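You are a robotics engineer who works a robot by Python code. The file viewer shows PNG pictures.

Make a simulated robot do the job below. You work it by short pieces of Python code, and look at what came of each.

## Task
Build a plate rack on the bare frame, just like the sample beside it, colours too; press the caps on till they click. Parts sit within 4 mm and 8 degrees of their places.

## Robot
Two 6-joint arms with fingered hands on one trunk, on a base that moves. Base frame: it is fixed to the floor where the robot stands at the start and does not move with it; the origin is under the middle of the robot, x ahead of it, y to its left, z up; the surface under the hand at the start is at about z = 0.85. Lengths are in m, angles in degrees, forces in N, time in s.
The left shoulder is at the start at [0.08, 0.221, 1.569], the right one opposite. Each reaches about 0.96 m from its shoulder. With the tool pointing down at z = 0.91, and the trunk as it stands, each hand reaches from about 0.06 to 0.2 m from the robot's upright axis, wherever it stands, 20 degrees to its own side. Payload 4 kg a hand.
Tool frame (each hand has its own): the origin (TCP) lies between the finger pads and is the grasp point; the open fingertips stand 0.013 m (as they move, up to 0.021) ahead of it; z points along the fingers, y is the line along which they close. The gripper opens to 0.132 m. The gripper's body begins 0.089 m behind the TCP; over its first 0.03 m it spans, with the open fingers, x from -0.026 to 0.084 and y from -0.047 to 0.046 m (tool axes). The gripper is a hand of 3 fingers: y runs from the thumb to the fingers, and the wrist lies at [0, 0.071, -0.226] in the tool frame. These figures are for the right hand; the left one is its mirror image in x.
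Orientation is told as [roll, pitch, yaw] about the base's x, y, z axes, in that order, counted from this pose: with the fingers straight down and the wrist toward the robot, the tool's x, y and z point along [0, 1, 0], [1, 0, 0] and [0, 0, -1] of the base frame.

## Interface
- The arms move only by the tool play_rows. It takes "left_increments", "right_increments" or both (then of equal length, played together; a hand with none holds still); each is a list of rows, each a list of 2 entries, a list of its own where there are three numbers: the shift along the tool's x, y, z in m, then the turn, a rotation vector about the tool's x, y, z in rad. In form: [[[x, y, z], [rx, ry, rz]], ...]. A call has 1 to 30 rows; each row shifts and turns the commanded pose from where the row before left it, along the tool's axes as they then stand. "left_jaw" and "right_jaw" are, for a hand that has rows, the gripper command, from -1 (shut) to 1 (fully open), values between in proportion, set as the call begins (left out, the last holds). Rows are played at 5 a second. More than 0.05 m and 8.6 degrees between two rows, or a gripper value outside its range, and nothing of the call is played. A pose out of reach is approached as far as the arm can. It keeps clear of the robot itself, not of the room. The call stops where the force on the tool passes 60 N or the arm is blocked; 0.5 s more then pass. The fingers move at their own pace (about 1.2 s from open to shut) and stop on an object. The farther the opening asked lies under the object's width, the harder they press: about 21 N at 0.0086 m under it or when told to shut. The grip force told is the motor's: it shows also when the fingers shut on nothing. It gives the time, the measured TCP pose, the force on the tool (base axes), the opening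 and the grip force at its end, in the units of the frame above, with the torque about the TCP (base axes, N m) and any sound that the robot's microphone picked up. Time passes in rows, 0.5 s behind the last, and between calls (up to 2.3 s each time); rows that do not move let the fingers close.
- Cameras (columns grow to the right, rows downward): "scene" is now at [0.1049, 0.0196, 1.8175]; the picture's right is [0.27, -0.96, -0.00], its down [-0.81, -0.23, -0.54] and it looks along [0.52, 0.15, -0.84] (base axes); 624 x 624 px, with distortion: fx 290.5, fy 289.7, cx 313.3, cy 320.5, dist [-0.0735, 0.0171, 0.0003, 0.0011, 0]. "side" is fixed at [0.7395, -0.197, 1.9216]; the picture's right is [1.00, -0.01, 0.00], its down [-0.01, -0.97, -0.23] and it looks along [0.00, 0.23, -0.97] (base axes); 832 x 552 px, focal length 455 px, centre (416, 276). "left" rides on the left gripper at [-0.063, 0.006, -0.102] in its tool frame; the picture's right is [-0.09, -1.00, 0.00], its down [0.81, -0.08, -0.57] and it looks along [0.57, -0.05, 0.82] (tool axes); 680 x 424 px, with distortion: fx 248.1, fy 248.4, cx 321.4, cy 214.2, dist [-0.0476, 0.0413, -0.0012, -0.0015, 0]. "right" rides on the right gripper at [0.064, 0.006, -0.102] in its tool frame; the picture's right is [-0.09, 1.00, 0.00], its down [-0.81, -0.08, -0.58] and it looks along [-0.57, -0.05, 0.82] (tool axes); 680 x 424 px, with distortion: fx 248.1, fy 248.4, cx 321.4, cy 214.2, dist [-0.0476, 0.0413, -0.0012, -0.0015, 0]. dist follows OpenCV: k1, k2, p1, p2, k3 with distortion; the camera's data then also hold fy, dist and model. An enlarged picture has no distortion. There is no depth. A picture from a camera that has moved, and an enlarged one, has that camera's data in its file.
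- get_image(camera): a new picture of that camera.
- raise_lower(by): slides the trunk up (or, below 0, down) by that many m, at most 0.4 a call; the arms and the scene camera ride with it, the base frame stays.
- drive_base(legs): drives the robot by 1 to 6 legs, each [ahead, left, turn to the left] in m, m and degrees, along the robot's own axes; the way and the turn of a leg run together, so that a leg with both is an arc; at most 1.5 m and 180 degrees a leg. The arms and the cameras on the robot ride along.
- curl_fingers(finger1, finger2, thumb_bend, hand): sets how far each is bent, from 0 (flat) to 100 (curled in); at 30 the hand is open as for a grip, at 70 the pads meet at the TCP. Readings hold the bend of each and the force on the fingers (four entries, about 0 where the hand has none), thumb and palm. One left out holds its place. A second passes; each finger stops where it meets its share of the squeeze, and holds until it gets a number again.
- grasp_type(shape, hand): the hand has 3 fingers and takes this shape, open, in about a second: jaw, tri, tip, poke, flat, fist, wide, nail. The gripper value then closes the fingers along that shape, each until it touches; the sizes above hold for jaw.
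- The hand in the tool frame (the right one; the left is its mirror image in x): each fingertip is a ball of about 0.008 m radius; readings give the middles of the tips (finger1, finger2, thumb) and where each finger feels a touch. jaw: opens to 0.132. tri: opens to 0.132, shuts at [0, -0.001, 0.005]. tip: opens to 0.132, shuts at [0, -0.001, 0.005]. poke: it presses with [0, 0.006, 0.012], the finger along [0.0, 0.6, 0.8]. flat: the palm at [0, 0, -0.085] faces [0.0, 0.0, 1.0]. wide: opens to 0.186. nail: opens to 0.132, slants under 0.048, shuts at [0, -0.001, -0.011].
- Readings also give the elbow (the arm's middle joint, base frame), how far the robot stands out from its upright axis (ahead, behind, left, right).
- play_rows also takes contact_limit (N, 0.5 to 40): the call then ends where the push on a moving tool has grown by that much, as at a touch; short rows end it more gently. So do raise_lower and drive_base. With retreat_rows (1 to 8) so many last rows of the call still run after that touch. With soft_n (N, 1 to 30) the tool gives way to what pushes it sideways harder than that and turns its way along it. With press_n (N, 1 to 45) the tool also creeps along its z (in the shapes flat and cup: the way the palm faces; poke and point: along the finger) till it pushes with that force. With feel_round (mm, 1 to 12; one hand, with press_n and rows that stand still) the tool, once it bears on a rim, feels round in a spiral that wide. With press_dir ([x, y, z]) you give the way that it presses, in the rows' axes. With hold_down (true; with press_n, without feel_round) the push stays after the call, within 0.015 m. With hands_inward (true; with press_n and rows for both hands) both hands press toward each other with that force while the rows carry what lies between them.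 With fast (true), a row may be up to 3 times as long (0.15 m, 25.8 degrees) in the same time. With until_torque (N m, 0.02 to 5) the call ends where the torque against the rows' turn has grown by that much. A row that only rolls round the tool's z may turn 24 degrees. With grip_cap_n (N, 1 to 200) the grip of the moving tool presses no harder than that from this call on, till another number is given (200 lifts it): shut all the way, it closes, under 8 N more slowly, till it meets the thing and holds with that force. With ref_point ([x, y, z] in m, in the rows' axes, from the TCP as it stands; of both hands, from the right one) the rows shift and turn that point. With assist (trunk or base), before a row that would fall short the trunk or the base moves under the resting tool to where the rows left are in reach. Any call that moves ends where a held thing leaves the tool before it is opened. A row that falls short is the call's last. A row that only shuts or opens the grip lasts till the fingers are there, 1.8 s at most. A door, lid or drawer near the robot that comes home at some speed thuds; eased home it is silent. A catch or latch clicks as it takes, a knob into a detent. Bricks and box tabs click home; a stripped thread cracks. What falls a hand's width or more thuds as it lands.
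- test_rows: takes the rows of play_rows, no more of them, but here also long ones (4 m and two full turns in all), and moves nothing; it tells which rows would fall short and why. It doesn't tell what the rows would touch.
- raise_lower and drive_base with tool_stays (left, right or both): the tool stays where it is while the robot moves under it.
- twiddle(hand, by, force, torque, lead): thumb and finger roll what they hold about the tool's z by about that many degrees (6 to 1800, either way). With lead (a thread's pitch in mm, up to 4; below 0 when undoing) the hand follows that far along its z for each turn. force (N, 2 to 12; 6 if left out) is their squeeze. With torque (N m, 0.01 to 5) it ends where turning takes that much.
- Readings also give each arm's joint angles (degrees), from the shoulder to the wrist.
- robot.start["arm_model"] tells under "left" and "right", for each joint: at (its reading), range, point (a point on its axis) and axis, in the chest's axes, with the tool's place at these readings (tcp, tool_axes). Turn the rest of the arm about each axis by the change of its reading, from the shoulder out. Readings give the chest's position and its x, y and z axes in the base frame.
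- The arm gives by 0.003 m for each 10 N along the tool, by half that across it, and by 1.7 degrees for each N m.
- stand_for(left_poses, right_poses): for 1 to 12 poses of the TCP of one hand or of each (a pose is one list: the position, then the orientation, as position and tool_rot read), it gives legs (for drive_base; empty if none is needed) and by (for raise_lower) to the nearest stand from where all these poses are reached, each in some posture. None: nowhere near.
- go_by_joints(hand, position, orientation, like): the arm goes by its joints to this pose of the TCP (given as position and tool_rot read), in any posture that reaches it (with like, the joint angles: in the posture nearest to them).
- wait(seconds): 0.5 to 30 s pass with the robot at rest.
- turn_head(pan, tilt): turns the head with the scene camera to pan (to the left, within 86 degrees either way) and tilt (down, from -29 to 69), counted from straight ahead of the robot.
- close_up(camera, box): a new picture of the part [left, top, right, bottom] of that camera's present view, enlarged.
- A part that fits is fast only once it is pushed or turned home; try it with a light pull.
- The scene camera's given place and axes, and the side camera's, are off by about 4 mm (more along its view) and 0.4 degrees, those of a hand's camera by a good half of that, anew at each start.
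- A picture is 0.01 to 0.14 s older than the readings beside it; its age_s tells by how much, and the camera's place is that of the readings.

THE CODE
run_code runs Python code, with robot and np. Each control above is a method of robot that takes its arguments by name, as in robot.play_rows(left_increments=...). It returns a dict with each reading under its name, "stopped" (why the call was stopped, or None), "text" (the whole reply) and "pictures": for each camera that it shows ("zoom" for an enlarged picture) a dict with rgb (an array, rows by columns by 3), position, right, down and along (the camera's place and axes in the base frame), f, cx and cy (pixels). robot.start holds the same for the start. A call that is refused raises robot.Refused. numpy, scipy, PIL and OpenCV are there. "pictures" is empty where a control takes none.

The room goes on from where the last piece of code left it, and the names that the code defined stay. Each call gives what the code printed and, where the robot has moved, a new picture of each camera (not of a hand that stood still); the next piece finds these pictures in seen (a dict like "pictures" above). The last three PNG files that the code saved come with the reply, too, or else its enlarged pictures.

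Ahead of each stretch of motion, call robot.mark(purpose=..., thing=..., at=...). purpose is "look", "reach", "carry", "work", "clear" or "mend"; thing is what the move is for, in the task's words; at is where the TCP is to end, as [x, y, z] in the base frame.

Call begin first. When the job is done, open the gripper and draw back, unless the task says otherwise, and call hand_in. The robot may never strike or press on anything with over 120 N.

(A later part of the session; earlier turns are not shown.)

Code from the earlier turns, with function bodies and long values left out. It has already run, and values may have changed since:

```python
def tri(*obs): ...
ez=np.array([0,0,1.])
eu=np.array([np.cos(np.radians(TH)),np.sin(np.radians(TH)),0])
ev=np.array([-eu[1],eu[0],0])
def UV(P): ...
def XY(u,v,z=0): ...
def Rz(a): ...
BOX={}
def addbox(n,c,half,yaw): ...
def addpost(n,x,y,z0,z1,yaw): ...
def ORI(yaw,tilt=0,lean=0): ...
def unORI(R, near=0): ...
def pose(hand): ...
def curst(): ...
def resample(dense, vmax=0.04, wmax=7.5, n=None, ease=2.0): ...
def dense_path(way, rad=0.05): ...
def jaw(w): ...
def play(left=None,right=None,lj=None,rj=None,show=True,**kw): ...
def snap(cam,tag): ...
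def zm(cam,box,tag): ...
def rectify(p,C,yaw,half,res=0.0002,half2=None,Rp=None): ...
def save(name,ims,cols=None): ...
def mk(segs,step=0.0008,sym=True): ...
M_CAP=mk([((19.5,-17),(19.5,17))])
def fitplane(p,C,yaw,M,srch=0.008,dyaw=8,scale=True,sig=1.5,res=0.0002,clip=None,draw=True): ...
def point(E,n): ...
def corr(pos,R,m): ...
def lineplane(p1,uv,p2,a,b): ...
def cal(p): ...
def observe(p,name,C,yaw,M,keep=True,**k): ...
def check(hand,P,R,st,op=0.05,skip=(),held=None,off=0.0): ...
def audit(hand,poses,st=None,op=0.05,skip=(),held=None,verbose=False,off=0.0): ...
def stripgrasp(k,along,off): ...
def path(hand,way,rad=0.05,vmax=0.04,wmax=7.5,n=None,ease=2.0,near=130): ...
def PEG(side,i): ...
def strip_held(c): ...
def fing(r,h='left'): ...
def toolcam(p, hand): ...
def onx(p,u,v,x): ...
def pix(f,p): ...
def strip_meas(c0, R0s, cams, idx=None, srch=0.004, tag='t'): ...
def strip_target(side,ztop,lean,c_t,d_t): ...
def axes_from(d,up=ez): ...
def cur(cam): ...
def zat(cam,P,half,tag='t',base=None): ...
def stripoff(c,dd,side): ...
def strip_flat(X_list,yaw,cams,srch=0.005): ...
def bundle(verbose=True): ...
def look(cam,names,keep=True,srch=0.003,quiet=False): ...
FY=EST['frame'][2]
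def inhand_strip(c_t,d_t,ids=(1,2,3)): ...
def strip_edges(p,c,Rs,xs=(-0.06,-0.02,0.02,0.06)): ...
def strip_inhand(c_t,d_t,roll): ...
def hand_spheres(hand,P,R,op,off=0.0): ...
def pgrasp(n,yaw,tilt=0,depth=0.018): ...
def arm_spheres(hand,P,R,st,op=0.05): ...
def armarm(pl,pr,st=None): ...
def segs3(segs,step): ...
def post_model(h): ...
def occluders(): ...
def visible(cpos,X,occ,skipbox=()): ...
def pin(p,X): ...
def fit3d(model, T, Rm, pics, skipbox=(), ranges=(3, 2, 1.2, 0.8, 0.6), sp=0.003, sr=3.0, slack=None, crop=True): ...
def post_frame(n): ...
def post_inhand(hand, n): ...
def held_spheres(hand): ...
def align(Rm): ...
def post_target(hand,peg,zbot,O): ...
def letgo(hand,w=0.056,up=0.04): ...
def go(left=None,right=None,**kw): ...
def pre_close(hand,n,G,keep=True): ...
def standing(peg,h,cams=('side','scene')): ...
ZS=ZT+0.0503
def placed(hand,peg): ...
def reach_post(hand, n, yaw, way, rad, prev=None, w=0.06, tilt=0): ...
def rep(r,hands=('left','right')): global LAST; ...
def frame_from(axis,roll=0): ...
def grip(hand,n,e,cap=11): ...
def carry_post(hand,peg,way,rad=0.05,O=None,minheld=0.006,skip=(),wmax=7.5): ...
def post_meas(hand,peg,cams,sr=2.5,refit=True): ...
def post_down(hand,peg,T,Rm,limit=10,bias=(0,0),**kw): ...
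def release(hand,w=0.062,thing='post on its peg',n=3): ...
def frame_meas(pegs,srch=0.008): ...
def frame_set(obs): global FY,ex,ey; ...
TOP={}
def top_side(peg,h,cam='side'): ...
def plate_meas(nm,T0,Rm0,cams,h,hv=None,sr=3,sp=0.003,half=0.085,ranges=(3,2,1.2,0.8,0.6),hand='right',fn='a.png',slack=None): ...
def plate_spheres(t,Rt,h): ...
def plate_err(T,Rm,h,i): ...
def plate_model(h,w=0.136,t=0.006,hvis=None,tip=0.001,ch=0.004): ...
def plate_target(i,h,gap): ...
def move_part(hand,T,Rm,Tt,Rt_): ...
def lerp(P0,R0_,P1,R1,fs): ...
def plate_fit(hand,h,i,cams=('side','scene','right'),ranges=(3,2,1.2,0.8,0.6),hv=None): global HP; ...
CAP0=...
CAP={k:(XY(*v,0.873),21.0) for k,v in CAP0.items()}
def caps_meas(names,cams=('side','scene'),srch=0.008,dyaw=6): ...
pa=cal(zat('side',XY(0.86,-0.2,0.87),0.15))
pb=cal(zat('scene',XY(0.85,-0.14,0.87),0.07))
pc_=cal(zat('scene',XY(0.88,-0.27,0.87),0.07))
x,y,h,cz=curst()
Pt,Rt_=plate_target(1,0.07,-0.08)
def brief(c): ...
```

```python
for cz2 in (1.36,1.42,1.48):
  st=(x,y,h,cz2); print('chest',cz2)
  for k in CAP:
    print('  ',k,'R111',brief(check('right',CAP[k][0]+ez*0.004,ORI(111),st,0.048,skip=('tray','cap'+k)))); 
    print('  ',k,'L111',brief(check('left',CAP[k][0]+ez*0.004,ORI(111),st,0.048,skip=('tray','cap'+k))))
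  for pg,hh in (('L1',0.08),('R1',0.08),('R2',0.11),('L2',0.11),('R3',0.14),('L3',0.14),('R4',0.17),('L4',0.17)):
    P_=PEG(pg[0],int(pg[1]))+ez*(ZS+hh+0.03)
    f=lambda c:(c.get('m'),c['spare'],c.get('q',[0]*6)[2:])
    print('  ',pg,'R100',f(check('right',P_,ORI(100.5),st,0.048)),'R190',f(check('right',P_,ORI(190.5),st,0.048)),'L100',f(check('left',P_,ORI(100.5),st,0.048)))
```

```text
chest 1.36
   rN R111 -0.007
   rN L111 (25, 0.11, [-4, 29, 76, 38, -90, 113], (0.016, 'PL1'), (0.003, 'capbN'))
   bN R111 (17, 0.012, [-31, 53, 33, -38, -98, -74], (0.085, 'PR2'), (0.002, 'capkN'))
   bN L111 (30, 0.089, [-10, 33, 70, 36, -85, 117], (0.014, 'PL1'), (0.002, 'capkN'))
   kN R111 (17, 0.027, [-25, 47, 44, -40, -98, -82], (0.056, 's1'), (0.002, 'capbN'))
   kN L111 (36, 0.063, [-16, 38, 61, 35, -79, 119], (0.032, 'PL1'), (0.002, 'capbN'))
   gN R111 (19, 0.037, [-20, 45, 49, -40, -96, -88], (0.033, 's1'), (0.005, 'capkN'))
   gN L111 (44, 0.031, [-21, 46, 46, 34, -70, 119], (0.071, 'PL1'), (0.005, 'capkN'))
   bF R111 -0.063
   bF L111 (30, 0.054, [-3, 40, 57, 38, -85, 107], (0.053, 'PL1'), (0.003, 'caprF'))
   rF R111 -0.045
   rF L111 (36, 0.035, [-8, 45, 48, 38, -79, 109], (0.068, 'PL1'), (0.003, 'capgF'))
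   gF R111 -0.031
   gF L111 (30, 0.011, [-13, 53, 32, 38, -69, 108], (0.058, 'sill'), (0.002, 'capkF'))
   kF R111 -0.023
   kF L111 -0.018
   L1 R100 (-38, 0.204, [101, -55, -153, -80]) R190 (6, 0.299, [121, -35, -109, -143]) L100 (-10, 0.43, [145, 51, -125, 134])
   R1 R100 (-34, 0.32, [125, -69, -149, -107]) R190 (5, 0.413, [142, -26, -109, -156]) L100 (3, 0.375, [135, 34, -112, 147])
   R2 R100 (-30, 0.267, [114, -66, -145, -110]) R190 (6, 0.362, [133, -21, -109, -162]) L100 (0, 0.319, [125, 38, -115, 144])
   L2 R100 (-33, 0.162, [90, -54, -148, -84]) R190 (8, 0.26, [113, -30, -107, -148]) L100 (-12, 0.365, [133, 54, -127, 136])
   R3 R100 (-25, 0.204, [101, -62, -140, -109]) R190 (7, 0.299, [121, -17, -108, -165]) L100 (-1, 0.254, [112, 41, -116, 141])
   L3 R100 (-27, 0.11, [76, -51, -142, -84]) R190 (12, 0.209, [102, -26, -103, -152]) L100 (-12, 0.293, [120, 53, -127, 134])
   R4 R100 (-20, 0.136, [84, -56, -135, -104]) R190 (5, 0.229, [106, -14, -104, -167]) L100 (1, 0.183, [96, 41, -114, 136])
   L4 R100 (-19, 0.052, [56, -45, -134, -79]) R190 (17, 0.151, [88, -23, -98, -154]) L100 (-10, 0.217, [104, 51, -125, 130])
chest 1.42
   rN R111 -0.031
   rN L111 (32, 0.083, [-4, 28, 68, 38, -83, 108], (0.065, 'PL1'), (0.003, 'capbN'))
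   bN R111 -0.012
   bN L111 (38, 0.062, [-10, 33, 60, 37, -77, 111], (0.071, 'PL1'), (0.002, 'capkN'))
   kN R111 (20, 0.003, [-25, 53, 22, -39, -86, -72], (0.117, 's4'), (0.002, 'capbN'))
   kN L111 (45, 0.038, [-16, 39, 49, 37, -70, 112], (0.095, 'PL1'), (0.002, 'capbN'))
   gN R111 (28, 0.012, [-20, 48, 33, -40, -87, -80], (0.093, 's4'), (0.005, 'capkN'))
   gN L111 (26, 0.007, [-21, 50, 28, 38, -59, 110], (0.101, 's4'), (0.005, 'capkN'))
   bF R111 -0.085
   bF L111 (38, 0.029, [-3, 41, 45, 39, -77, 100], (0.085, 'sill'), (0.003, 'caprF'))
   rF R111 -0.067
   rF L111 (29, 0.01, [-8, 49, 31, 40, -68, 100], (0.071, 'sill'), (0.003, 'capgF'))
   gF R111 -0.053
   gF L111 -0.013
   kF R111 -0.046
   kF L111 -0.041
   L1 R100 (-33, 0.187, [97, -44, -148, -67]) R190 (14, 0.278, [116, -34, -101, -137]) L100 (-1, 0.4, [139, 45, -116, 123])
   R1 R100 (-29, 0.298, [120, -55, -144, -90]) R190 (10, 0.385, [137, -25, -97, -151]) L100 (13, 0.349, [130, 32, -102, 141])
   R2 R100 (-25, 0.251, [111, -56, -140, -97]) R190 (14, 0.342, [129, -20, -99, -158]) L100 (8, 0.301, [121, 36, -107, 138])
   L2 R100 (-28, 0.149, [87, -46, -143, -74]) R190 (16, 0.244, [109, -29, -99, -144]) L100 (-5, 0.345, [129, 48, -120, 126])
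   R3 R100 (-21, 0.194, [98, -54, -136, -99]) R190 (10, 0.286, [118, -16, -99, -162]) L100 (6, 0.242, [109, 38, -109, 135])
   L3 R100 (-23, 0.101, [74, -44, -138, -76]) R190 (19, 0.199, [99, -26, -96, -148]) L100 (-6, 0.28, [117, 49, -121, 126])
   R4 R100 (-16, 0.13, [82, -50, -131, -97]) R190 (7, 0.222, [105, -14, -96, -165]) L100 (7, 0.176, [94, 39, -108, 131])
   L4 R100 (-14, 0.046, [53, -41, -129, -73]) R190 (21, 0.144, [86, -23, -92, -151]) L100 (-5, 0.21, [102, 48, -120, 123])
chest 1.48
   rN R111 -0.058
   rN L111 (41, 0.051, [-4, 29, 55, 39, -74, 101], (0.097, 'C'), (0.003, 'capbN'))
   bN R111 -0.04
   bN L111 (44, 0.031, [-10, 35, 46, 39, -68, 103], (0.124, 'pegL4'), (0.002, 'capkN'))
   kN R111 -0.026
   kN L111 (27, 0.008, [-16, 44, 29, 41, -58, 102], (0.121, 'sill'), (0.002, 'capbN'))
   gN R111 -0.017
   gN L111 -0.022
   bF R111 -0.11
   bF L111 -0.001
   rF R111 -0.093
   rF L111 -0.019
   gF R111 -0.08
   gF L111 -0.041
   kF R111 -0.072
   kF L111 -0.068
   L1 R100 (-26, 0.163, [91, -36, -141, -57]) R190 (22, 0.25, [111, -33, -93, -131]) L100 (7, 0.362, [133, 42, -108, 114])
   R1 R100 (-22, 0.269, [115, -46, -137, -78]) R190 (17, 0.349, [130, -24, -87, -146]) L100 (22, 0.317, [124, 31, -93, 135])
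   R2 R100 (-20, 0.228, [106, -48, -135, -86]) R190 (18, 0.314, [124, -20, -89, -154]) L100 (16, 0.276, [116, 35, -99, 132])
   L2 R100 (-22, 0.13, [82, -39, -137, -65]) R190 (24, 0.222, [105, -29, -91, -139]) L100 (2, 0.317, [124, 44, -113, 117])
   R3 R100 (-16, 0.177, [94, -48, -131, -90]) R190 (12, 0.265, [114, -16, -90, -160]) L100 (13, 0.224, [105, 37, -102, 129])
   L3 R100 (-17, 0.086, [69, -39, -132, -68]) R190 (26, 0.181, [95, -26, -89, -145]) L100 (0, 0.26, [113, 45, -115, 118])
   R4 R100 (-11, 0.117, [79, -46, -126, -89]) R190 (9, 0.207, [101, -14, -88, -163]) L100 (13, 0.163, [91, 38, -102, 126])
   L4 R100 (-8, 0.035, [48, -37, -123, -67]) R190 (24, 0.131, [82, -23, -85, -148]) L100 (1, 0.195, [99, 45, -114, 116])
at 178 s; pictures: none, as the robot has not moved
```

```python
import copy
BOX0=copy.deepcopy(BOX)
def tray_caps(c,yaw):
    o={}
    for j,k in enumerate(('rN','bN','kN','gN','bF','rF','gF','kF')):
        o[k]=XY(*c,0.873)+Rz(yaw)@np.array([-0.032 if j<4 else 0.032,(1.5-j%4)*0.064,0])
    return o
def final_boxes(level):
    BOX.clear(); BOX.update(copy.deepcopy(BOX0))
    for k in list(BOX):
        if k.startswith('cap') or k in ('tray','X1','X2','C'): BOX.pop(k)
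    for i,hh in ((1,0.08),(2,0.11),(3,0.14),(4,0.17))[:level]:
        for s in 'LR':
            X=PEG(s,i); BOX.pop('peg%s%d'%(s,i),None); addpost('P%s%d'%(s,i),X[0],X[1],ZS,ZS+hh+(0.008 if i<3 or (level==4 and i==3) else 0),FY)
    if level==4:
        for k in 'FG': BOX.pop(k)
        BOX.pop('big'); addbox('PPbig',(PEG('L',4)+PEG('R',4))/2+ez*(ZS+0.08),[0.003,0.068,0.08],FY)
def best(hand,P_,yw,czs):
    o=[]
    for cz2 in czs:
        c=check(hand,P_,ORI(yw),(x,y,h,cz2),0.048)
        if 'q' in c and c['spare']>0.003: o.append((cz2,c['m'],c['spare'],c['arm'],c['hand']))
    o=[a for a in o if a[1]>1 and a[3][0]>0.008 and a[4][0]>0.002]
    return [(a[0],a[1],a[2],a[3][0],a[4]) for a in (o[:1]+o[1:][-1:])]
czs=np.round(np.arange(1.26,1.58,0.02),2).tolist()
for nm,c,yw in (('as is',(0.8667,-0.2043),21),('square',(0.877,-0.197),8),('orig',(0.887,-0.194),9.4)):
    cp=tray_caps(c,yw); print(nm)
    for lev,ks in ((3,('rN','gN','gF','kN','kF')),(4,('bN','bF'))):
        final_boxes(lev)
        for k in ks:
            for hand,d in (('right',90),('right',180),('right',270),('left',90),('left',180)):
                b=best(hand,cp[k]+ez*0.004,yw+d,czs)
                if b: print('   ',k,hand,yw+d,b)
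BOX.clear(); BOX.update(copy.deepcopy(BOX0))
```

```text
as is
    rN right 111 [(1.26, 5, 0.022, 0.018, (0.006, 'stripL')), (1.32, 14, 0.006, 0.037, (0.006, 'stripL'))]
    rN right 201 [(1.34, 12, 0.085, 0.012, (0.008, 'stripL')), (1.5, 23, 0.009, 0.035, (0.008, 'stripL'))]
    rN right 291 [(1.32, 25, 0.044, 0.009, (0.013, 'table')), (1.42, 24, 0.005, 0.059, (0.013, 'table'))]
    rN left 111 [(1.4, 29, 0.092, 0.015, (0.006, 'stripL')), (1.54, 34, 0.015, 0.06, (0.006, 'stripL'))]
    rN left 201 [(1.42, 23, 0.115, 0.012, (0.008, 'stripL')), (1.58, 36, 0.018, 0.035, (0.008, 'stripL'))]
    gN right 111 [(1.34, 16, 0.044, 0.015, (0.013, 'table')), (1.42, 28, 0.012, 0.057, (0.013, 'table'))]
    gN right 291 [(1.36, 18, 0.035, 0.01, (0.012, 'label')), (1.42, 28, 0.011, 0.056, (0.012, 'label'))]
    gN left 111 [(1.32, 39, 0.045, 0.01, (0.013, 'table')), (1.42, 26, 0.007, 0.064, (0.013, 'table'))]
    gN left 201 [(1.34, 39, 0.048, 0.013, (0.013, 'table')), (1.44, 26, 0.007, 0.047, (0.013, 'table'))]
    gF right 291 [(1.26, 22, 0.008, 0.028, (0.013, 'table')), (1.28, 22, 0.004, 0.028, (0.013, 'table'))]
    gF left 111 [(1.32, 39, 0.024, 0.025, (0.013, 'table')), (1.36, 30, 0.011, 0.055, (0.013, 'table'))]
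    gF left 201 [(1.32, 31, 0.047, 0.011, (0.013, 'table')), (1.42, 27, 0.008, 0.06, (0.013, 'table'))]
    kN right 111 [(1.32, 11, 0.041, 0.011, (0.013, 'table')), (1.4, 24, 0.012, 0.05, (0.013, 'table'))]
    kN right 201 [(1.52, 2, 0.02, 0.041, (0.006, 'stripR')), (1.54, 4, 0.008, 0.044, (0.006, 'stripR'))]
    kN right 291 [(1.36, 21, 0.039, 0.025, (0.013, 'table')), (1.44, 24, 0.005, 0.078, (0.013, 'table'))]
    kN left 111 [(1.36, 37, 0.063, 0.012, (0.013, 'table')), (1.48, 26, 0.007, 0.075, (0.013, 'table'))]
    kN left 201 [(1.38, 35, 0.071, 0.013, (0.006, 'stripR')), (1.5, 31, 0.012, 0.042, (0.006, 'stripR'))]
    kF right 111 [(1.26, 21, 0.006, 0.039, (0.013, 'table'))]
    kF right 291 [(1.26, 21, 0.004, 0.015, (0.013, 'table'))]
    kF left 111 [(1.26, 29, 0.01, 0.026, (0.013, 'table')), (1.28, 24, 0.005, 0.045, (0.013, 'table'))]
    kF left 201 [(1.28, 36, 0.021, 0.017, (0.013, 'table')), (1.32, 29, 0.009, 0.039, (0.013, 'table'))]
    bN right 291 [(1.44, 22, 0.004, 0.009, (0.013, 'table'))]
    bF left 111 [(1.42, 38, 0.029, 0.011, (0.013, 'table')), (1.46, 29, 0.01, 0.024, (0.013, 'table'))]
square
    rN right 188 [(1.32, 27, 0.052, 0.017, (0.013, 'table')), (1.44, 22, 0.004, 0.048, (0.013, 'table'))]
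    rN right 278 [(1.3, 34, 0.031, 0.013, (0.013, 'table')), (1.38, 22, 0.004, 0.06, (0.013, 'table'))]
    rN left 98 [(1.34, 17, 0.077, 0.013, (0.013, 'table')), (1.48, 32, 0.013, 0.074, (0.013, 'table'))]
    rN left 188 [(1.4, 4, 0.107, 0.009, (0.013, 'table')), (1.56, 13, 0.015, 0.048, (0.013, 'table'))]
    gN right 98 [(1.34, 8, 0.036, 0.021, (0.009, 's4')), (1.42, 23, 0.004, 0.065, (0.009, 's4'))]
    gN right 188 [(1.38, 9, 0.102, 0.015, (0.013, 'table')), (1.54, 20, 0.016, 0.049, (0.013, 'table'))]
    gN right 278 [(1.38, 26, 0.052, 0.016, (0.013, 'table')), (1.48, 23, 0.005, 0.067, (0.013, 'table'))]
    gN left 98 [(1.34, 33, 0.04, 0.024, (0.013, 'table')), (1.42, 27, 0.008, 0.067, (0.013, 'table'))]
    gN left 188 [(1.36, 24, 0.065, 0.011, (0.013, 'table')), (1.48, 28, 0.009, 0.042, (0.013, 'table'))]
    gF right 188 [(1.34, 15, 0.044, 0.016, (0.013, 'table')), (1.42, 21, 0.012, 0.055, (0.013, 'table'))]
    gF right 278 [(1.28, 29, 0.016, 0.02, (0.013, 'table')), (1.32, 23, 0.005, 0.04, (0.013, 'table'))]
    gF left 98 [(1.28, 30, 0.017, 0.017, (0.013, 'table')), (1.32, 25, 0.006, 0.038, (0.013, 'table'))]
    gF left 188 [(1.34, 17, 0.044, 0.023, (0.013, 'table')), (1.42, 23, 0.012, 0.06, (0.013, 'table'))]
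    kN right 98 [(1.3, 5, 0.025, 0.018, (0.013, 'table')), (1.36, 15, 0.006, 0.051, (0.013, 'table'))]
    kN right 188 [(1.38, 16, 0.084, 0.01, (0.01, 'stripR')), (1.52, 29, 0.011, 0.044, (0.01, 'stripR'))]
    kN right 278 [(1.36, 29, 0.049, 0.018, (0.013, 'table')), (1.46, 24, 0.005, 0.079, (0.013, 'table'))]
    kN left 98 [(1.36, 29, 0.051, 0.016, (0.013, 'table')), (1.46, 25, 0.006, 0.075, (0.013, 'table'))]
    kN left 188 [(1.38, 18, 0.082, 0.019, (0.01, 'stripR')), (1.52, 30, 0.01, 0.045, (0.01, 'stripR'))]
    kF right 188 [(1.36, 8, 0.054, 0.016, (0.013, 'table')), (1.46, 15, 0.009, 0.075, (0.013, 'table'))]
    kF right 278 [(1.32, 29, 0.014, 0.024, (0.013, 'table')), (1.34, 27, 0.008, 0.041, (0.013, 'table'))]
    kF left 98 [(1.26, 23, 0.005, 0.039, (0.012, 'label'))]
    kF left 188 [(1.3, 22, 0.032, 0.013, (0.013, 'table')), (1.38, 23, 0.005, 0.057, (0.013, 'table'))]
    bN left 98 [(1.48, 26, 0.007, 0.013, (0.013, 'table'))]
    bF left 98 [(1.34, 27, 0.017, 0.014, (0.013, 'table')), (1.36, 29, 0.01, 0.024, (0.013, 'table'))]
orig
    rN right 189.4 [(1.32, 26, 0.046, 0.023, (0.013, 'table')), (1.42, 26, 0.007, 0.049, (0.013, 'table'))]
    rN right 279.4 [(1.28, 33, 0.027, 0.01, (0.013, 'table')), (1.34, 29, 0.009, 0.044, (0.013, 'table'))]
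    rN left 99.4 [(1.32, 16, 0.078, 0.009, (0.013, 'table')), (1.48, 27, 0.008, 0.081, (0.013, 'table'))]
    rN left 189.4 [(1.4, 6, 0.1, 0.009, (0.013, 'table')), (1.56, 16, 0.01, 0.053, (0.013, 'table'))]
    gN right 99.4 [(1.32, 9, 0.033, 0.017, (0.013, 'table')), (1.38, 18, 0.011, 0.05, (0.013, 'table'))]
    gN right 189.4 [(1.38, 8, 0.091, 0.02, (0.013, 'table')), (1.54, 19, 0.006, 0.058, (0.013, 'table'))]
    gN right 279.4 [(1.38, 27, 0.039, 0.022, (0.013, 'table')), (1.44, 32, 0.013, 0.062, (0.013, 'table'))]
    gN left 99.4 [(1.32, 33, 0.038, 0.012, (0.013, 'table')), (1.4, 28, 0.008, 0.069, (0.013, 'table'))]
    gN left 189.4 [(1.36, 26, 0.055, 0.014, (0.013, 'table')), (1.46, 30, 0.01, 0.046, (0.013, 'table'))]
    gF right 189.4 [(1.34, 14, 0.034, 0.023, (0.013, 'table')), (1.4, 18, 0.011, 0.054, (0.013, 'table'))]
    gF right 279.4 [(1.26, 27, 0.008, 0.028, (0.013, 'table'))]
    gF left 99.4 [(1.26, 30, 0.014, 0.013, (0.013, 'table')), (1.3, 23, 0.004, 0.029, (0.013, 'table'))]
    gF left 189.4 [(1.32, 17, 0.042, 0.011, (0.013, 'table')), (1.4, 23, 0.012, 0.062, (0.013, 'table'))]
    kN right 99.4 [(1.28, 5, 0.022, 0.016, (0.013, 'table')), (1.34, 15, 0.004, 0.052, (0.013, 'table'))]
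    kN right 189.4 [(1.38, 15, 0.074, 0.013, (0.013, 'table')), (1.5, 25, 0.014, 0.045, (0.013, 'table'))]
    kN right 279.4 [(1.36, 30, 0.038, 0.027, (0.013, 'table')), (1.44, 22, 0.004, 0.083, (0.013, 'table'))]
    kN left 99.4 [(1.34, 29, 0.05, 0.01, (0.013, 'table')), (1.44, 28, 0.009, 0.069, (0.013, 'table'))]
    kN left 189.4 [(1.36, 18, 0.082, 0.01, (0.013, 'table')), (1.5, 31, 0.014, 0.047, (0.013, 'table'))]
    kF right 189.4 [(1.36, 7, 0.042, 0.023, (0.013, 'table')), (1.44, 12, 0.008, 0.078, (0.013, 'table'))]
    kF right 279.4 [(1.28, 26, 0.012, 0.014, (0.013, 'table')), (1.3, 26, 0.007, 0.027, (0.013, 'table'))]
    kF left 189.4 [(1.28, 22, 0.028, 0.012, (0.013, 'table')), (1.34, 27, 0.01, 0.043, (0.013, 'table'))]
    bN right 279.4 [(1.4, 26, 0.007, 0.01, (0.013, 'table'))]
    bN left 99.4 [(1.44, 37, 0.021, 0.009, (0.013, 'table')), (1.46, 31, 0.012, 0.013, (0.013, 'table'))]
    bF right 189.4 [(1.28, 22, 0.004, 0.01, (0.013, 'table'))]
    bF left 99.4 [(1.32, 26, 0.018, 0.012, (0.013, 'table')), (1.36, 23, 0.004, 0.03, (0.013, 'table'))]
    bF left 189.4 [(1.48, 11, 0.006, 0.014, (0.013, 'table'))]
at 178 s; pictures: none, as the robot has not moved
```

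```python
x,y,h,cz=curst(); P,R=pose('right')
def cap_hover(k,dyaw=180,up=0.006): X,yw=CAP[k]; return X+ez*(up+0.0125),(yw+dyaw,0,-1.5)
Ph,oh=cap_hover('rF')
o0=tuple(unORI(R,180))
pr=[(P,R)]+path('right',[(P+ez*0.075,o0),(XY(0.70,-0.15,1.04),(195,-10,-2)),(Ph+ez*0.06-eu*0.02,oh),(Ph,oh)],rad=0.05,vmax=0.04,ease=3,near=180)
o=audit('right',pr[2:],op=0.047,skip=('PPsmall',)); print(armarm([pose('left')],pr))
assert not o['bad'] and o['arm'][0]>0.015 and o['hand'][0]>0.003
robot.mark(purpose='reach',thing='red cap',at=(Ph-ez*0.014).tolist())
r=go(right=pr,rj=jaw(0.047)); fing(r,'right')
def cap_look(hand,k):
    X,yw=CAP[k]; p=cal(zat(hand,X,0.04)); f=fitplane(p,X,yw,M_CAP,srch=0.005,dyaw=3); save('a.png',[f['im']])
    P,R=pose(hand); print('  cap seen',np.round((f['X']-X)*1e3,1),'s %.3f yaw %.1f'%(f['s'],f['yaw']),'in tool',R.T@(f['X']-P)); return f
f=cap_look('right','rF')
```

```text
right {'n': 15, 'bad': [], 'spare': 0.035, 'm': (5, 11, [-25, 42, 64, -8, -69, -167]), 'arm': (0.035, 's1', 10), 'hand': (0.009, 'caprF', 14)}
0.169
t 183.2 stop: None | chest z 1.3606
  right [ 0.9059 -0.0297  0.891 ] ori [200.5  -0.2  -1.2] F [0.8, 0.0, 0.2] M [0.01, 0.0, 0.0] w 0.0474 g 0.1 q [ -24   44   52   -8  -58 -166]
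  bend [56.0, 56.0, 56.0] ff [0.1, 0.1, 0.1, 0.1, 0.0, 0.0] tips [[0.0122, 0.0311, 0.0045], [-0.0116, 0.0307, 0.0055], [0.0005, -0.0332, 0.0038]] touch None
  cap seen [-1.1  0.3  0. ] s 1.009 yaw 20.4 in tool [-0.0029 -0.0013  0.018 ]
at 183 s; pictures: scene, right, side, a.png
```

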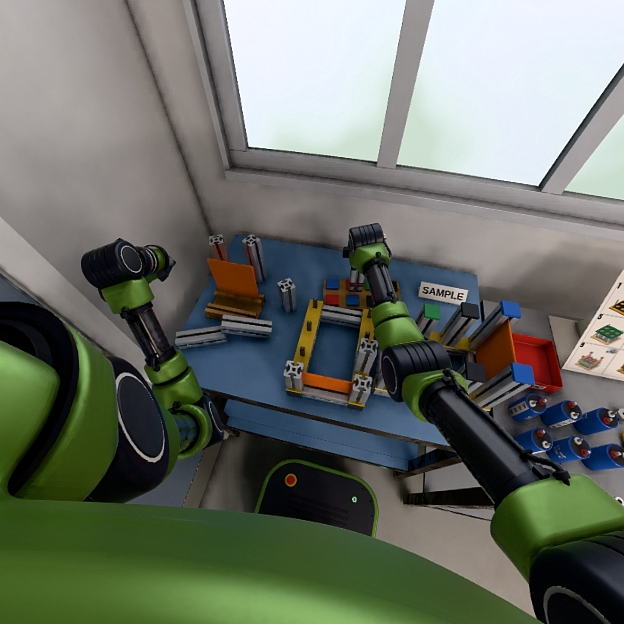

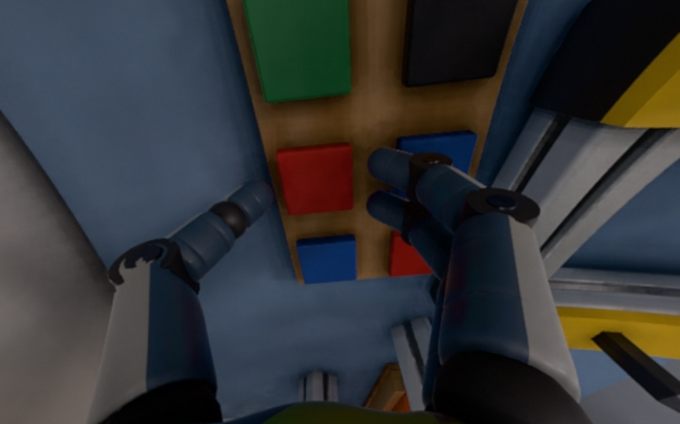

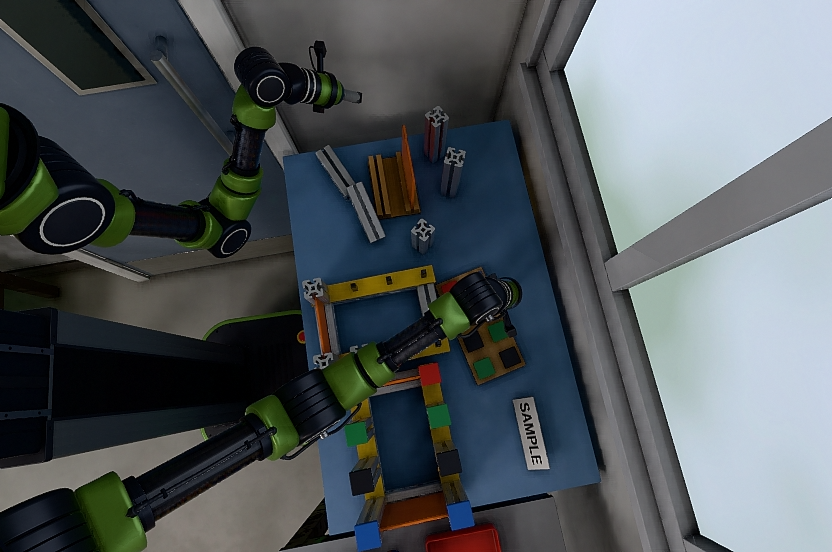

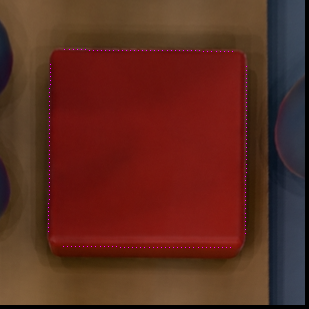

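```python
def cap_down(hand,k,f,yc=-0.001,limit=3):
    P,R=pose(hand); t=R.T@(f['X']-P); d=R@np.array([t[0],t[1]-yc,0]); d[2]=0
    R1=ORI(f['yaw']+90*np.round((unORI(R,180)[0]-f['yaw'])/90),0,-1.5); zt=t[2]+0.008-0.0125
    r=play(**{hand:[(P+d-ez*s,R1) for s in (0.002,0.006,0.010,zt-0.001,zt+0.001,zt+0.003)]},contact_limit=limit); fing(r,hand); print('  down %.1f of %.1f'%((P-pose(hand)[0])[2]*1e3,zt*1e3)); return r
r=cap_down('right','rF',f)
f=cap_look('right','rF')
```

```text
t 184.6 stop: None | chest z 1.3607
  right [ 0.9063 -0.0262  0.8769] ori [200.5  -0.3  -1.7] F [-0.6, 0.7, 2.7] M [-0.02, 0.11, 0.03] w 0.0474 g 0.2 q [ -25   45   48   -9  -56 -166]
  bend [56.0, 56.0, 56.0] ff [2.1, 1.0, 0.1, 0.1, 0.1, 0.0] tips [[0.0124, 0.0321, 0.0047], [-0.0116, 0.0307, 0.0055], [0.0005, -0.0332, 0.0038]] touch [[0.0138, 0.0321, 0.0138], [-0.0104, 0.0313, 0.0139], None]
  down 14.1 of 13.5
  cap seen [-1.2  1.5  0. ] s 1.005 yaw 20.9 in tool [-0.0008  0.0002  0.0039]
at 185 s; pictures: scene, right, side, a.png
```

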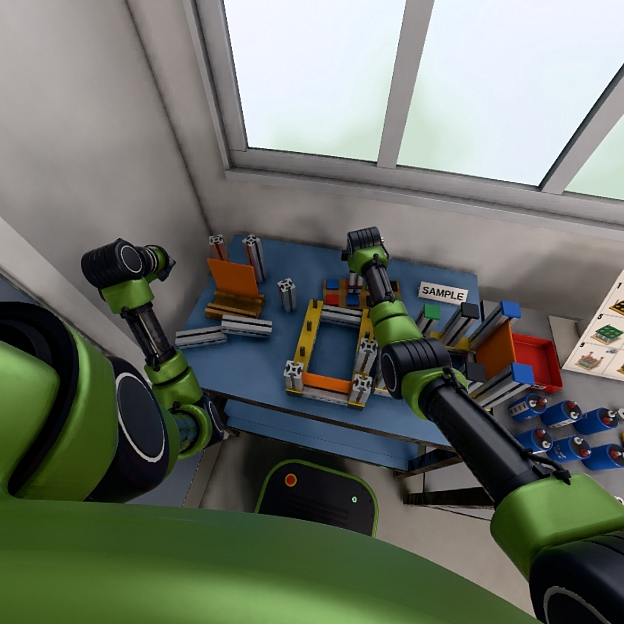

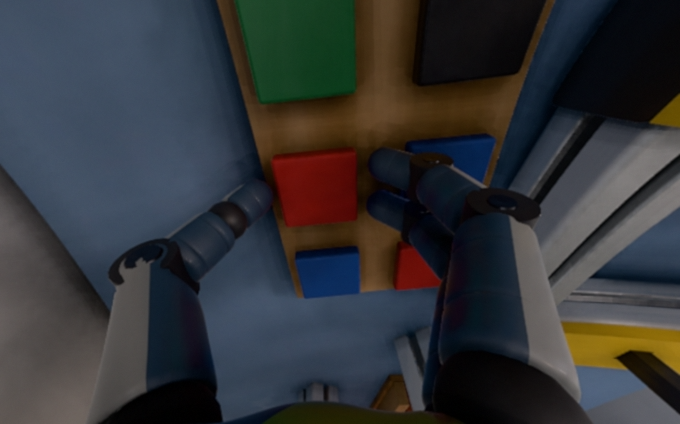

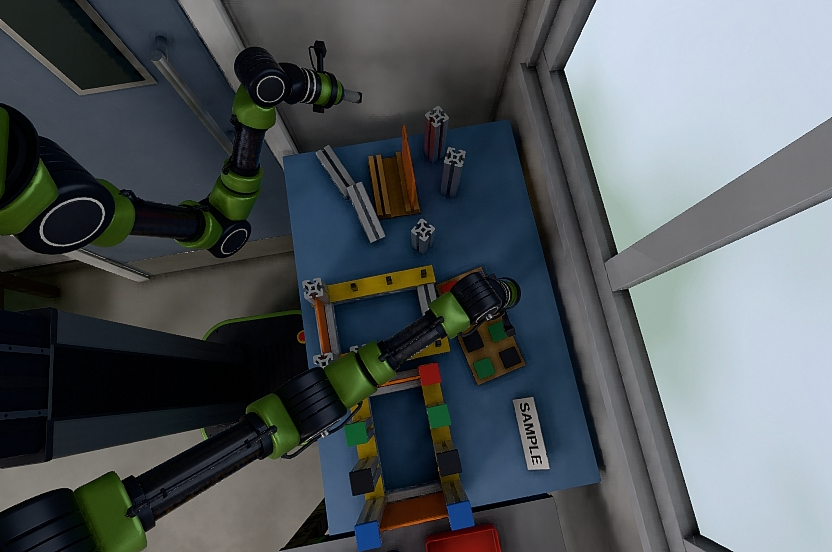

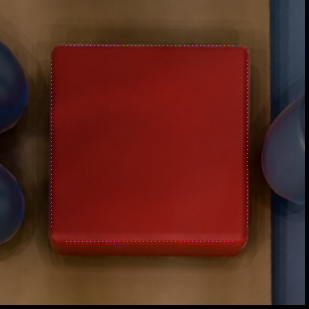

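```python
P,R=pose('right')
r=play(right=[(P,R)]*3,rj=-1,grip_cap_n=10,press_n=3); fing(r,'right')
f=cap_look('right','rF'); save('b.png',[zat('right',CAP['rF'][0],0.035)['rgb']])
```

```text
t 186.1 stop: None | chest z 1.3606
  right [ 0.9067 -0.0263  0.8768] ori [200.5  -0.3  -1.7] F [0.6, 1.5, 3.1] M [0.03, -0.02, 0.0] w 0.0379 g 9.6 q [ -25   45   48   -8  -56 -166]
  bend [59.0, 59.0, 59.0] ff [4.4, 5.3, 0.0, 0.0, 10.0, 0.1] tips [[0.012, 0.0269, 0.0049], [-0.0116, 0.0266, 0.0043], [0.0002, -0.0254, 0.0042]] touch [[0.0119, 0.0214, 0.006], [-0.0114, 0.022, 0.008], [0.0007, -0.0209, 0.0055]]
  cap seen [-2.4  1.1  0. ] s 1.000 yaw 20.9 in tool [-0.0012  0.0019  0.0039]
at 186 s; pictures: scene, right, side, a.png, b.png
```

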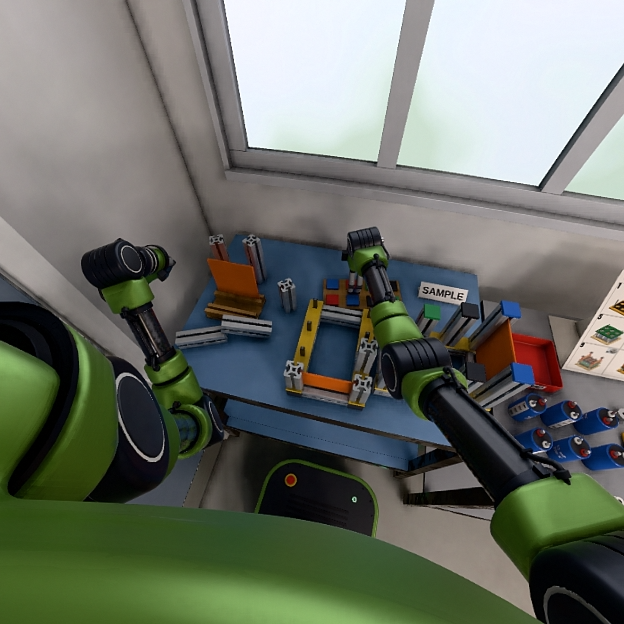

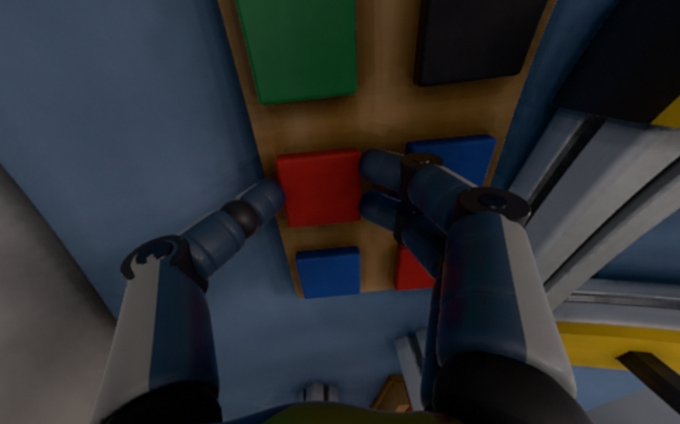

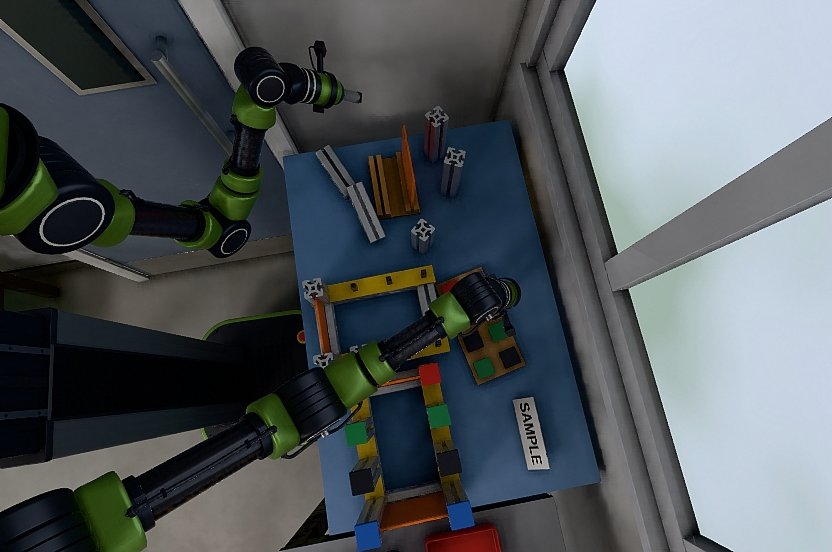

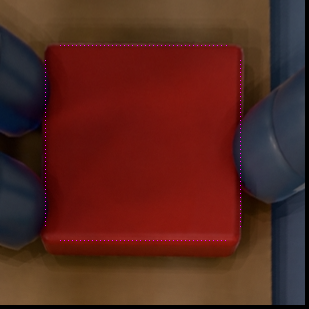

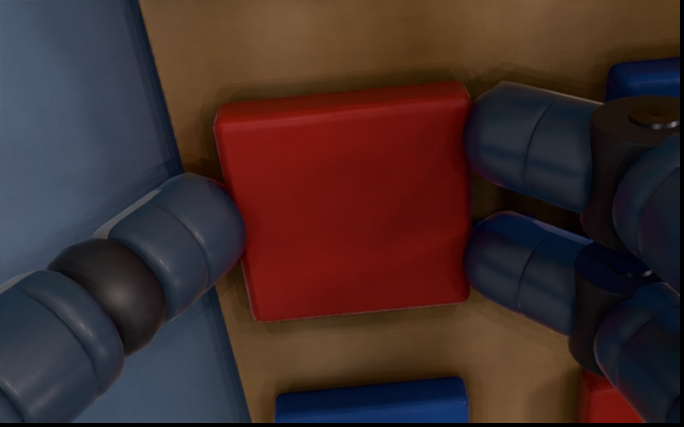

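```python
P,R=pose('right'); P1=P+eu*0.022+ev*0.005+ez*0.0005; R1=Rz(-12.5)@R
robot.mark(purpose='mend',thing='cap tray back to its place',at=P1.tolist())
pr=[(p_+ez*0.0005*(1-f_),r_) for f_,(p_,r_) in zip((0.08,0.22,0.4,0.6,0.78,0.92,1),lerp(P,R,P1,R1,(0.08,0.22,0.4,0.6,0.78,0.92,1)))]
r=go(right=pr,contact_limit=9); fing(r,'right')
save('b.png',[zat('right',pose('right')[0],0.06)['rgb']]); save('c.png',[zat('side',XY(0.86,-0.2,0.87),0.15)['rgb']])
```

```text
t 188.0 stop: None | chest z 1.3606
  right [ 0.9258 -0.019   0.8771] ori [188.2  -0.2  -1.9] F [-1.4, -1.3, 2.9] M [-0.01, 0.07, 0.07] w 0.0381 g 10.5 q [ -25   54   31  -19  -51 -148]
  bend [58.0, 58.0, 59.0] ff [6.1, 6.5, 0.0, 0.1, 9.7, 0.0] tips [[0.012, 0.0269, 0.0049], [-0.0116, 0.0266, 0.0043], [0.0, -0.0243, 0.0031]] touch [[0.0117, 0.0216, 0.0063], [-0.0113, 0.0226, 0.008], [0.0001, -0.0198, 0.0049]]
at 188 s; pictures: scene, right, side, b.png, c.png
```

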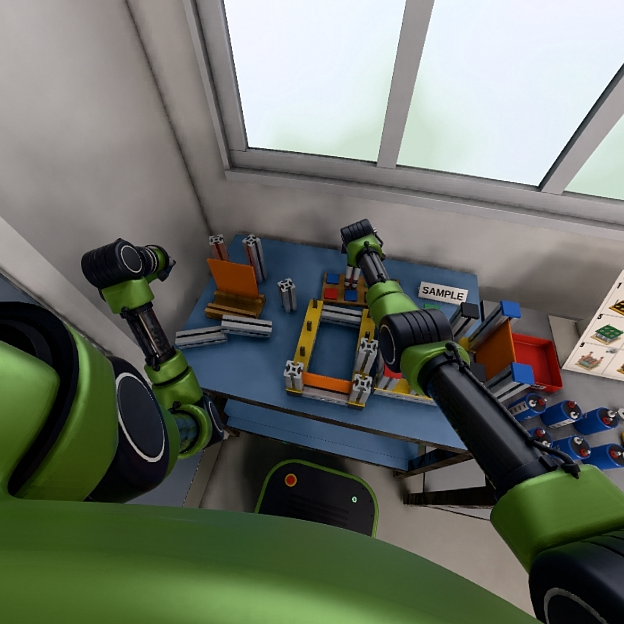

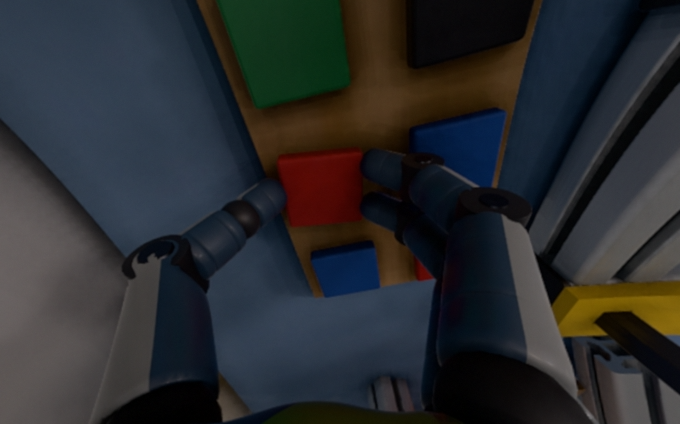

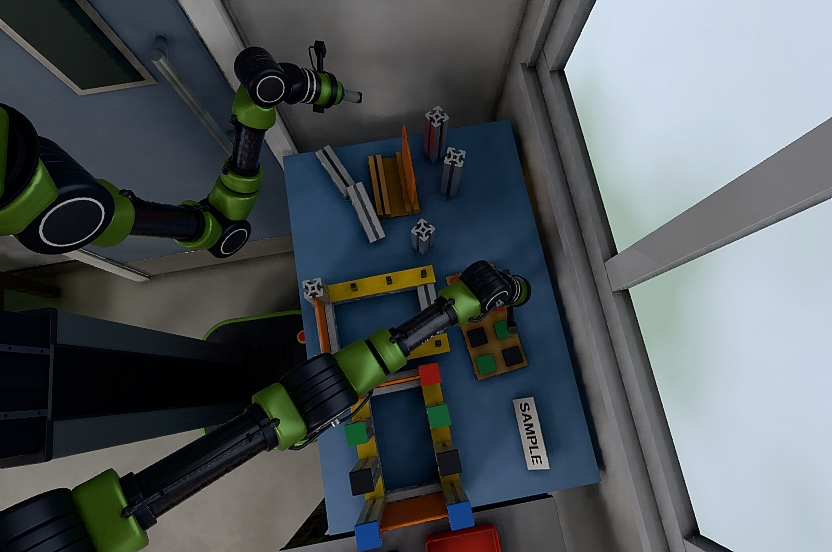

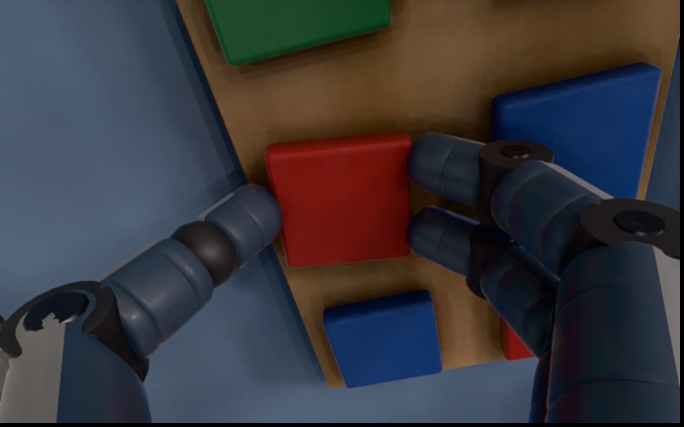

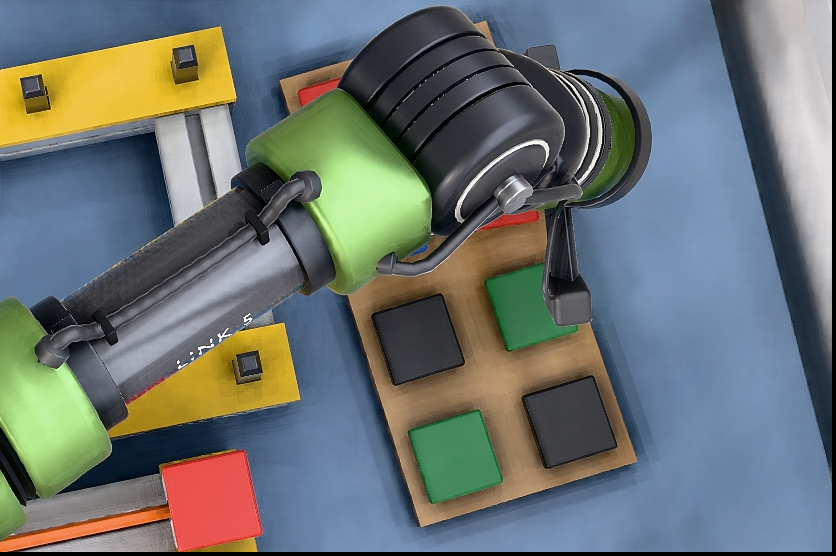

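```python
CH={}
def cap_model(b=0.0195,hh=0.008):
    def f(c):
        sg=[]; B=0.02
        for k in range(4):
            r=Rz(90*k); n=r[:,0]; vis=(c-n*B)@n>0
            if vis: sg.append((r@[B-0.0003,-0.016,-hh+0.0003],r@[B-0.0003,0.016,-hh+0.0003]))
            else: sg.append((r@[B-0.0003,-0.016,-0.0003],r@[B-0.0003,0.016,-0.0003]))
        return segs3(sg,0.001)
    return f
def cap_inhand(hand,T0,Rm0,sr=3):
    P,R=pose(hand); p=cal(zat(hand,T0,0.035))
    T,Rm,ims=fit3d(cap_model(),T0,Rm0,[p],[k for k in BOX if k.startswith(('cap','tray'))],ranges=(3,2,1.2,0.8,0.6),sr=sr,slack=[1e-5]); save('a.png',ims)
    CH[hand]=(R.T@(T-P),R.T@Rm); print('  cap in tool',CH[hand][0],'tilt',np.round(np.degrees(Rm[:2,2]),1),'yaw %.1f'%np.degrees(np.arctan2(Rm[1,0],Rm[0,0])))
P,R=pose('right'); cap_inhand('right',P+R@np.array([-0.001,0.002,0.004]),Rz(8.6),sr=1)
def cap_spheres(hand):
    t,Rt=CH[hand]; pts=np.array([[x_,y_,-0.004] for x_ in (-0.016,0,0.016) for y_ in (-0.016,0,0.016)]+[[0,0,-0.012],[0,0,-0.018]]); return t+pts@Rt.T,np.full(len(pts),0.005)
POSTH={1:0.08,2:0.11,3:0.14,4:0.17}
def cap_target(hand,peg,gap,yaw):
    t,Rt=CH[hand]; X,yw=TOP[peg]; R=ORI(yaw,0,-1.5); Rm=R@Rt; y0=np.degrees(np.arctan2(Rm[1,0],Rm[0,0])); R=Rz(yw+90*np.round((y0-yw)/90))@Rm.T@R
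    return X+ez*(0.008+gap)-R@t,R
def carry_cap(hand,k,peg,way,yaw=190.5,rad=0.05,thing=''):
    BOX.pop('cap'+k,None); Ph,Rh=cap_target(hand,peg,0.021,yaw); oh=unORI(Rh,yaw); P,R=pose(hand); o0=unORI(R,yaw)
    P1=P+ez*0.022
    pl=[(P+ez*0.004,R),(P+ez*0.012,R)]+resample(dense_path([(P+ez*0.012,tuple(o0))]+[(np.array(a),tuple(b)) for a,b in way(P,Ph,o0,oh)]+[(Ph+ez*0.012,tuple(oh)),(Ph,tuple(oh))],rad),0.04,7.5,None,2.5)
    o=audit(hand,pl[3:],op=0.038,held=cap_spheres(hand)); d=armarm([pose('left')],pl) if hand=='right' else armarm(pl,[pose('right')]); print('  armarm',d)
    if o['bad'] or o['hand'][0]<0.004 or o['arm'][0]<0.01 or o['held'][0]<0.004 or d<0.02: print('NOT PLAYED'); raise SystemExit
    robot.mark(purpose='carry',thing=thing+' cap to its post',at=(Ph-ez*0.021).tolist())
    r=go(**{hand:pl}); fing(r,hand)
carry_cap('right','rF','L1',lambda P,Ph,o0,oh:[(P+ez*0.10-eu*0.01,o0),(np.r_[(0.45*P+0.55*Ph)[:2],Ph[2]+0.012],oh)],thing='red')
P,R=pose('right'); T=P+R@CH['right'][0]
save('b.png',[zat('right',T,0.05)['rgb']]); save('c.png',[zat('scene',T,0.04)['rgb'],zat('side',T,0.04)['rgb']])
```

```text
fit n [102] median mm 0.05 shifts [[-0.0, 0.0, -0.0]]
  cap in tool [-0.0022  0.0021  0.0041] tilt [ 0.1 -0.1] yaw 8.4
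right {'n': 14, 'bad': [], 'spare': 0.023, 'm': (4, 12, [-59, 18, 120, -33, -111, -144]), 'arm': (0.041, 'PR1', 5), 'hand': (0.021, 'PL1', 13), 'held': (0.006, 'PL1', 13)}
  armarm 0.104
t 192.1 stop: None | chest z 1.3602
  right [ 0.5235 -0.0019  1.0109] ori [190.7   0.1  -1.6] F [0.9, 0.5, -1.0] M [0.03, -0.04, -0.01] w 0.0373 g 9.5 q [ -60   17  120  -34 -110 -143]
  bend [59.0, 59.0, 59.0] ff [4.3, 4.3, 0.1, 0.0, 8.5, 0.1] tips [[0.012, 0.0269, 0.0049], [-0.0116, 0.0266, 0.0043], [-0.0002, -0.0242, 0.0034]] touch [[0.0122, 0.0211, 0.0035], [-0.0114, 0.0212, 0.0053], [-0.0005, -0.0188, 0.0042]]
at 192 s; pictures: scene, right, side, a.png, b.png, c.png
```

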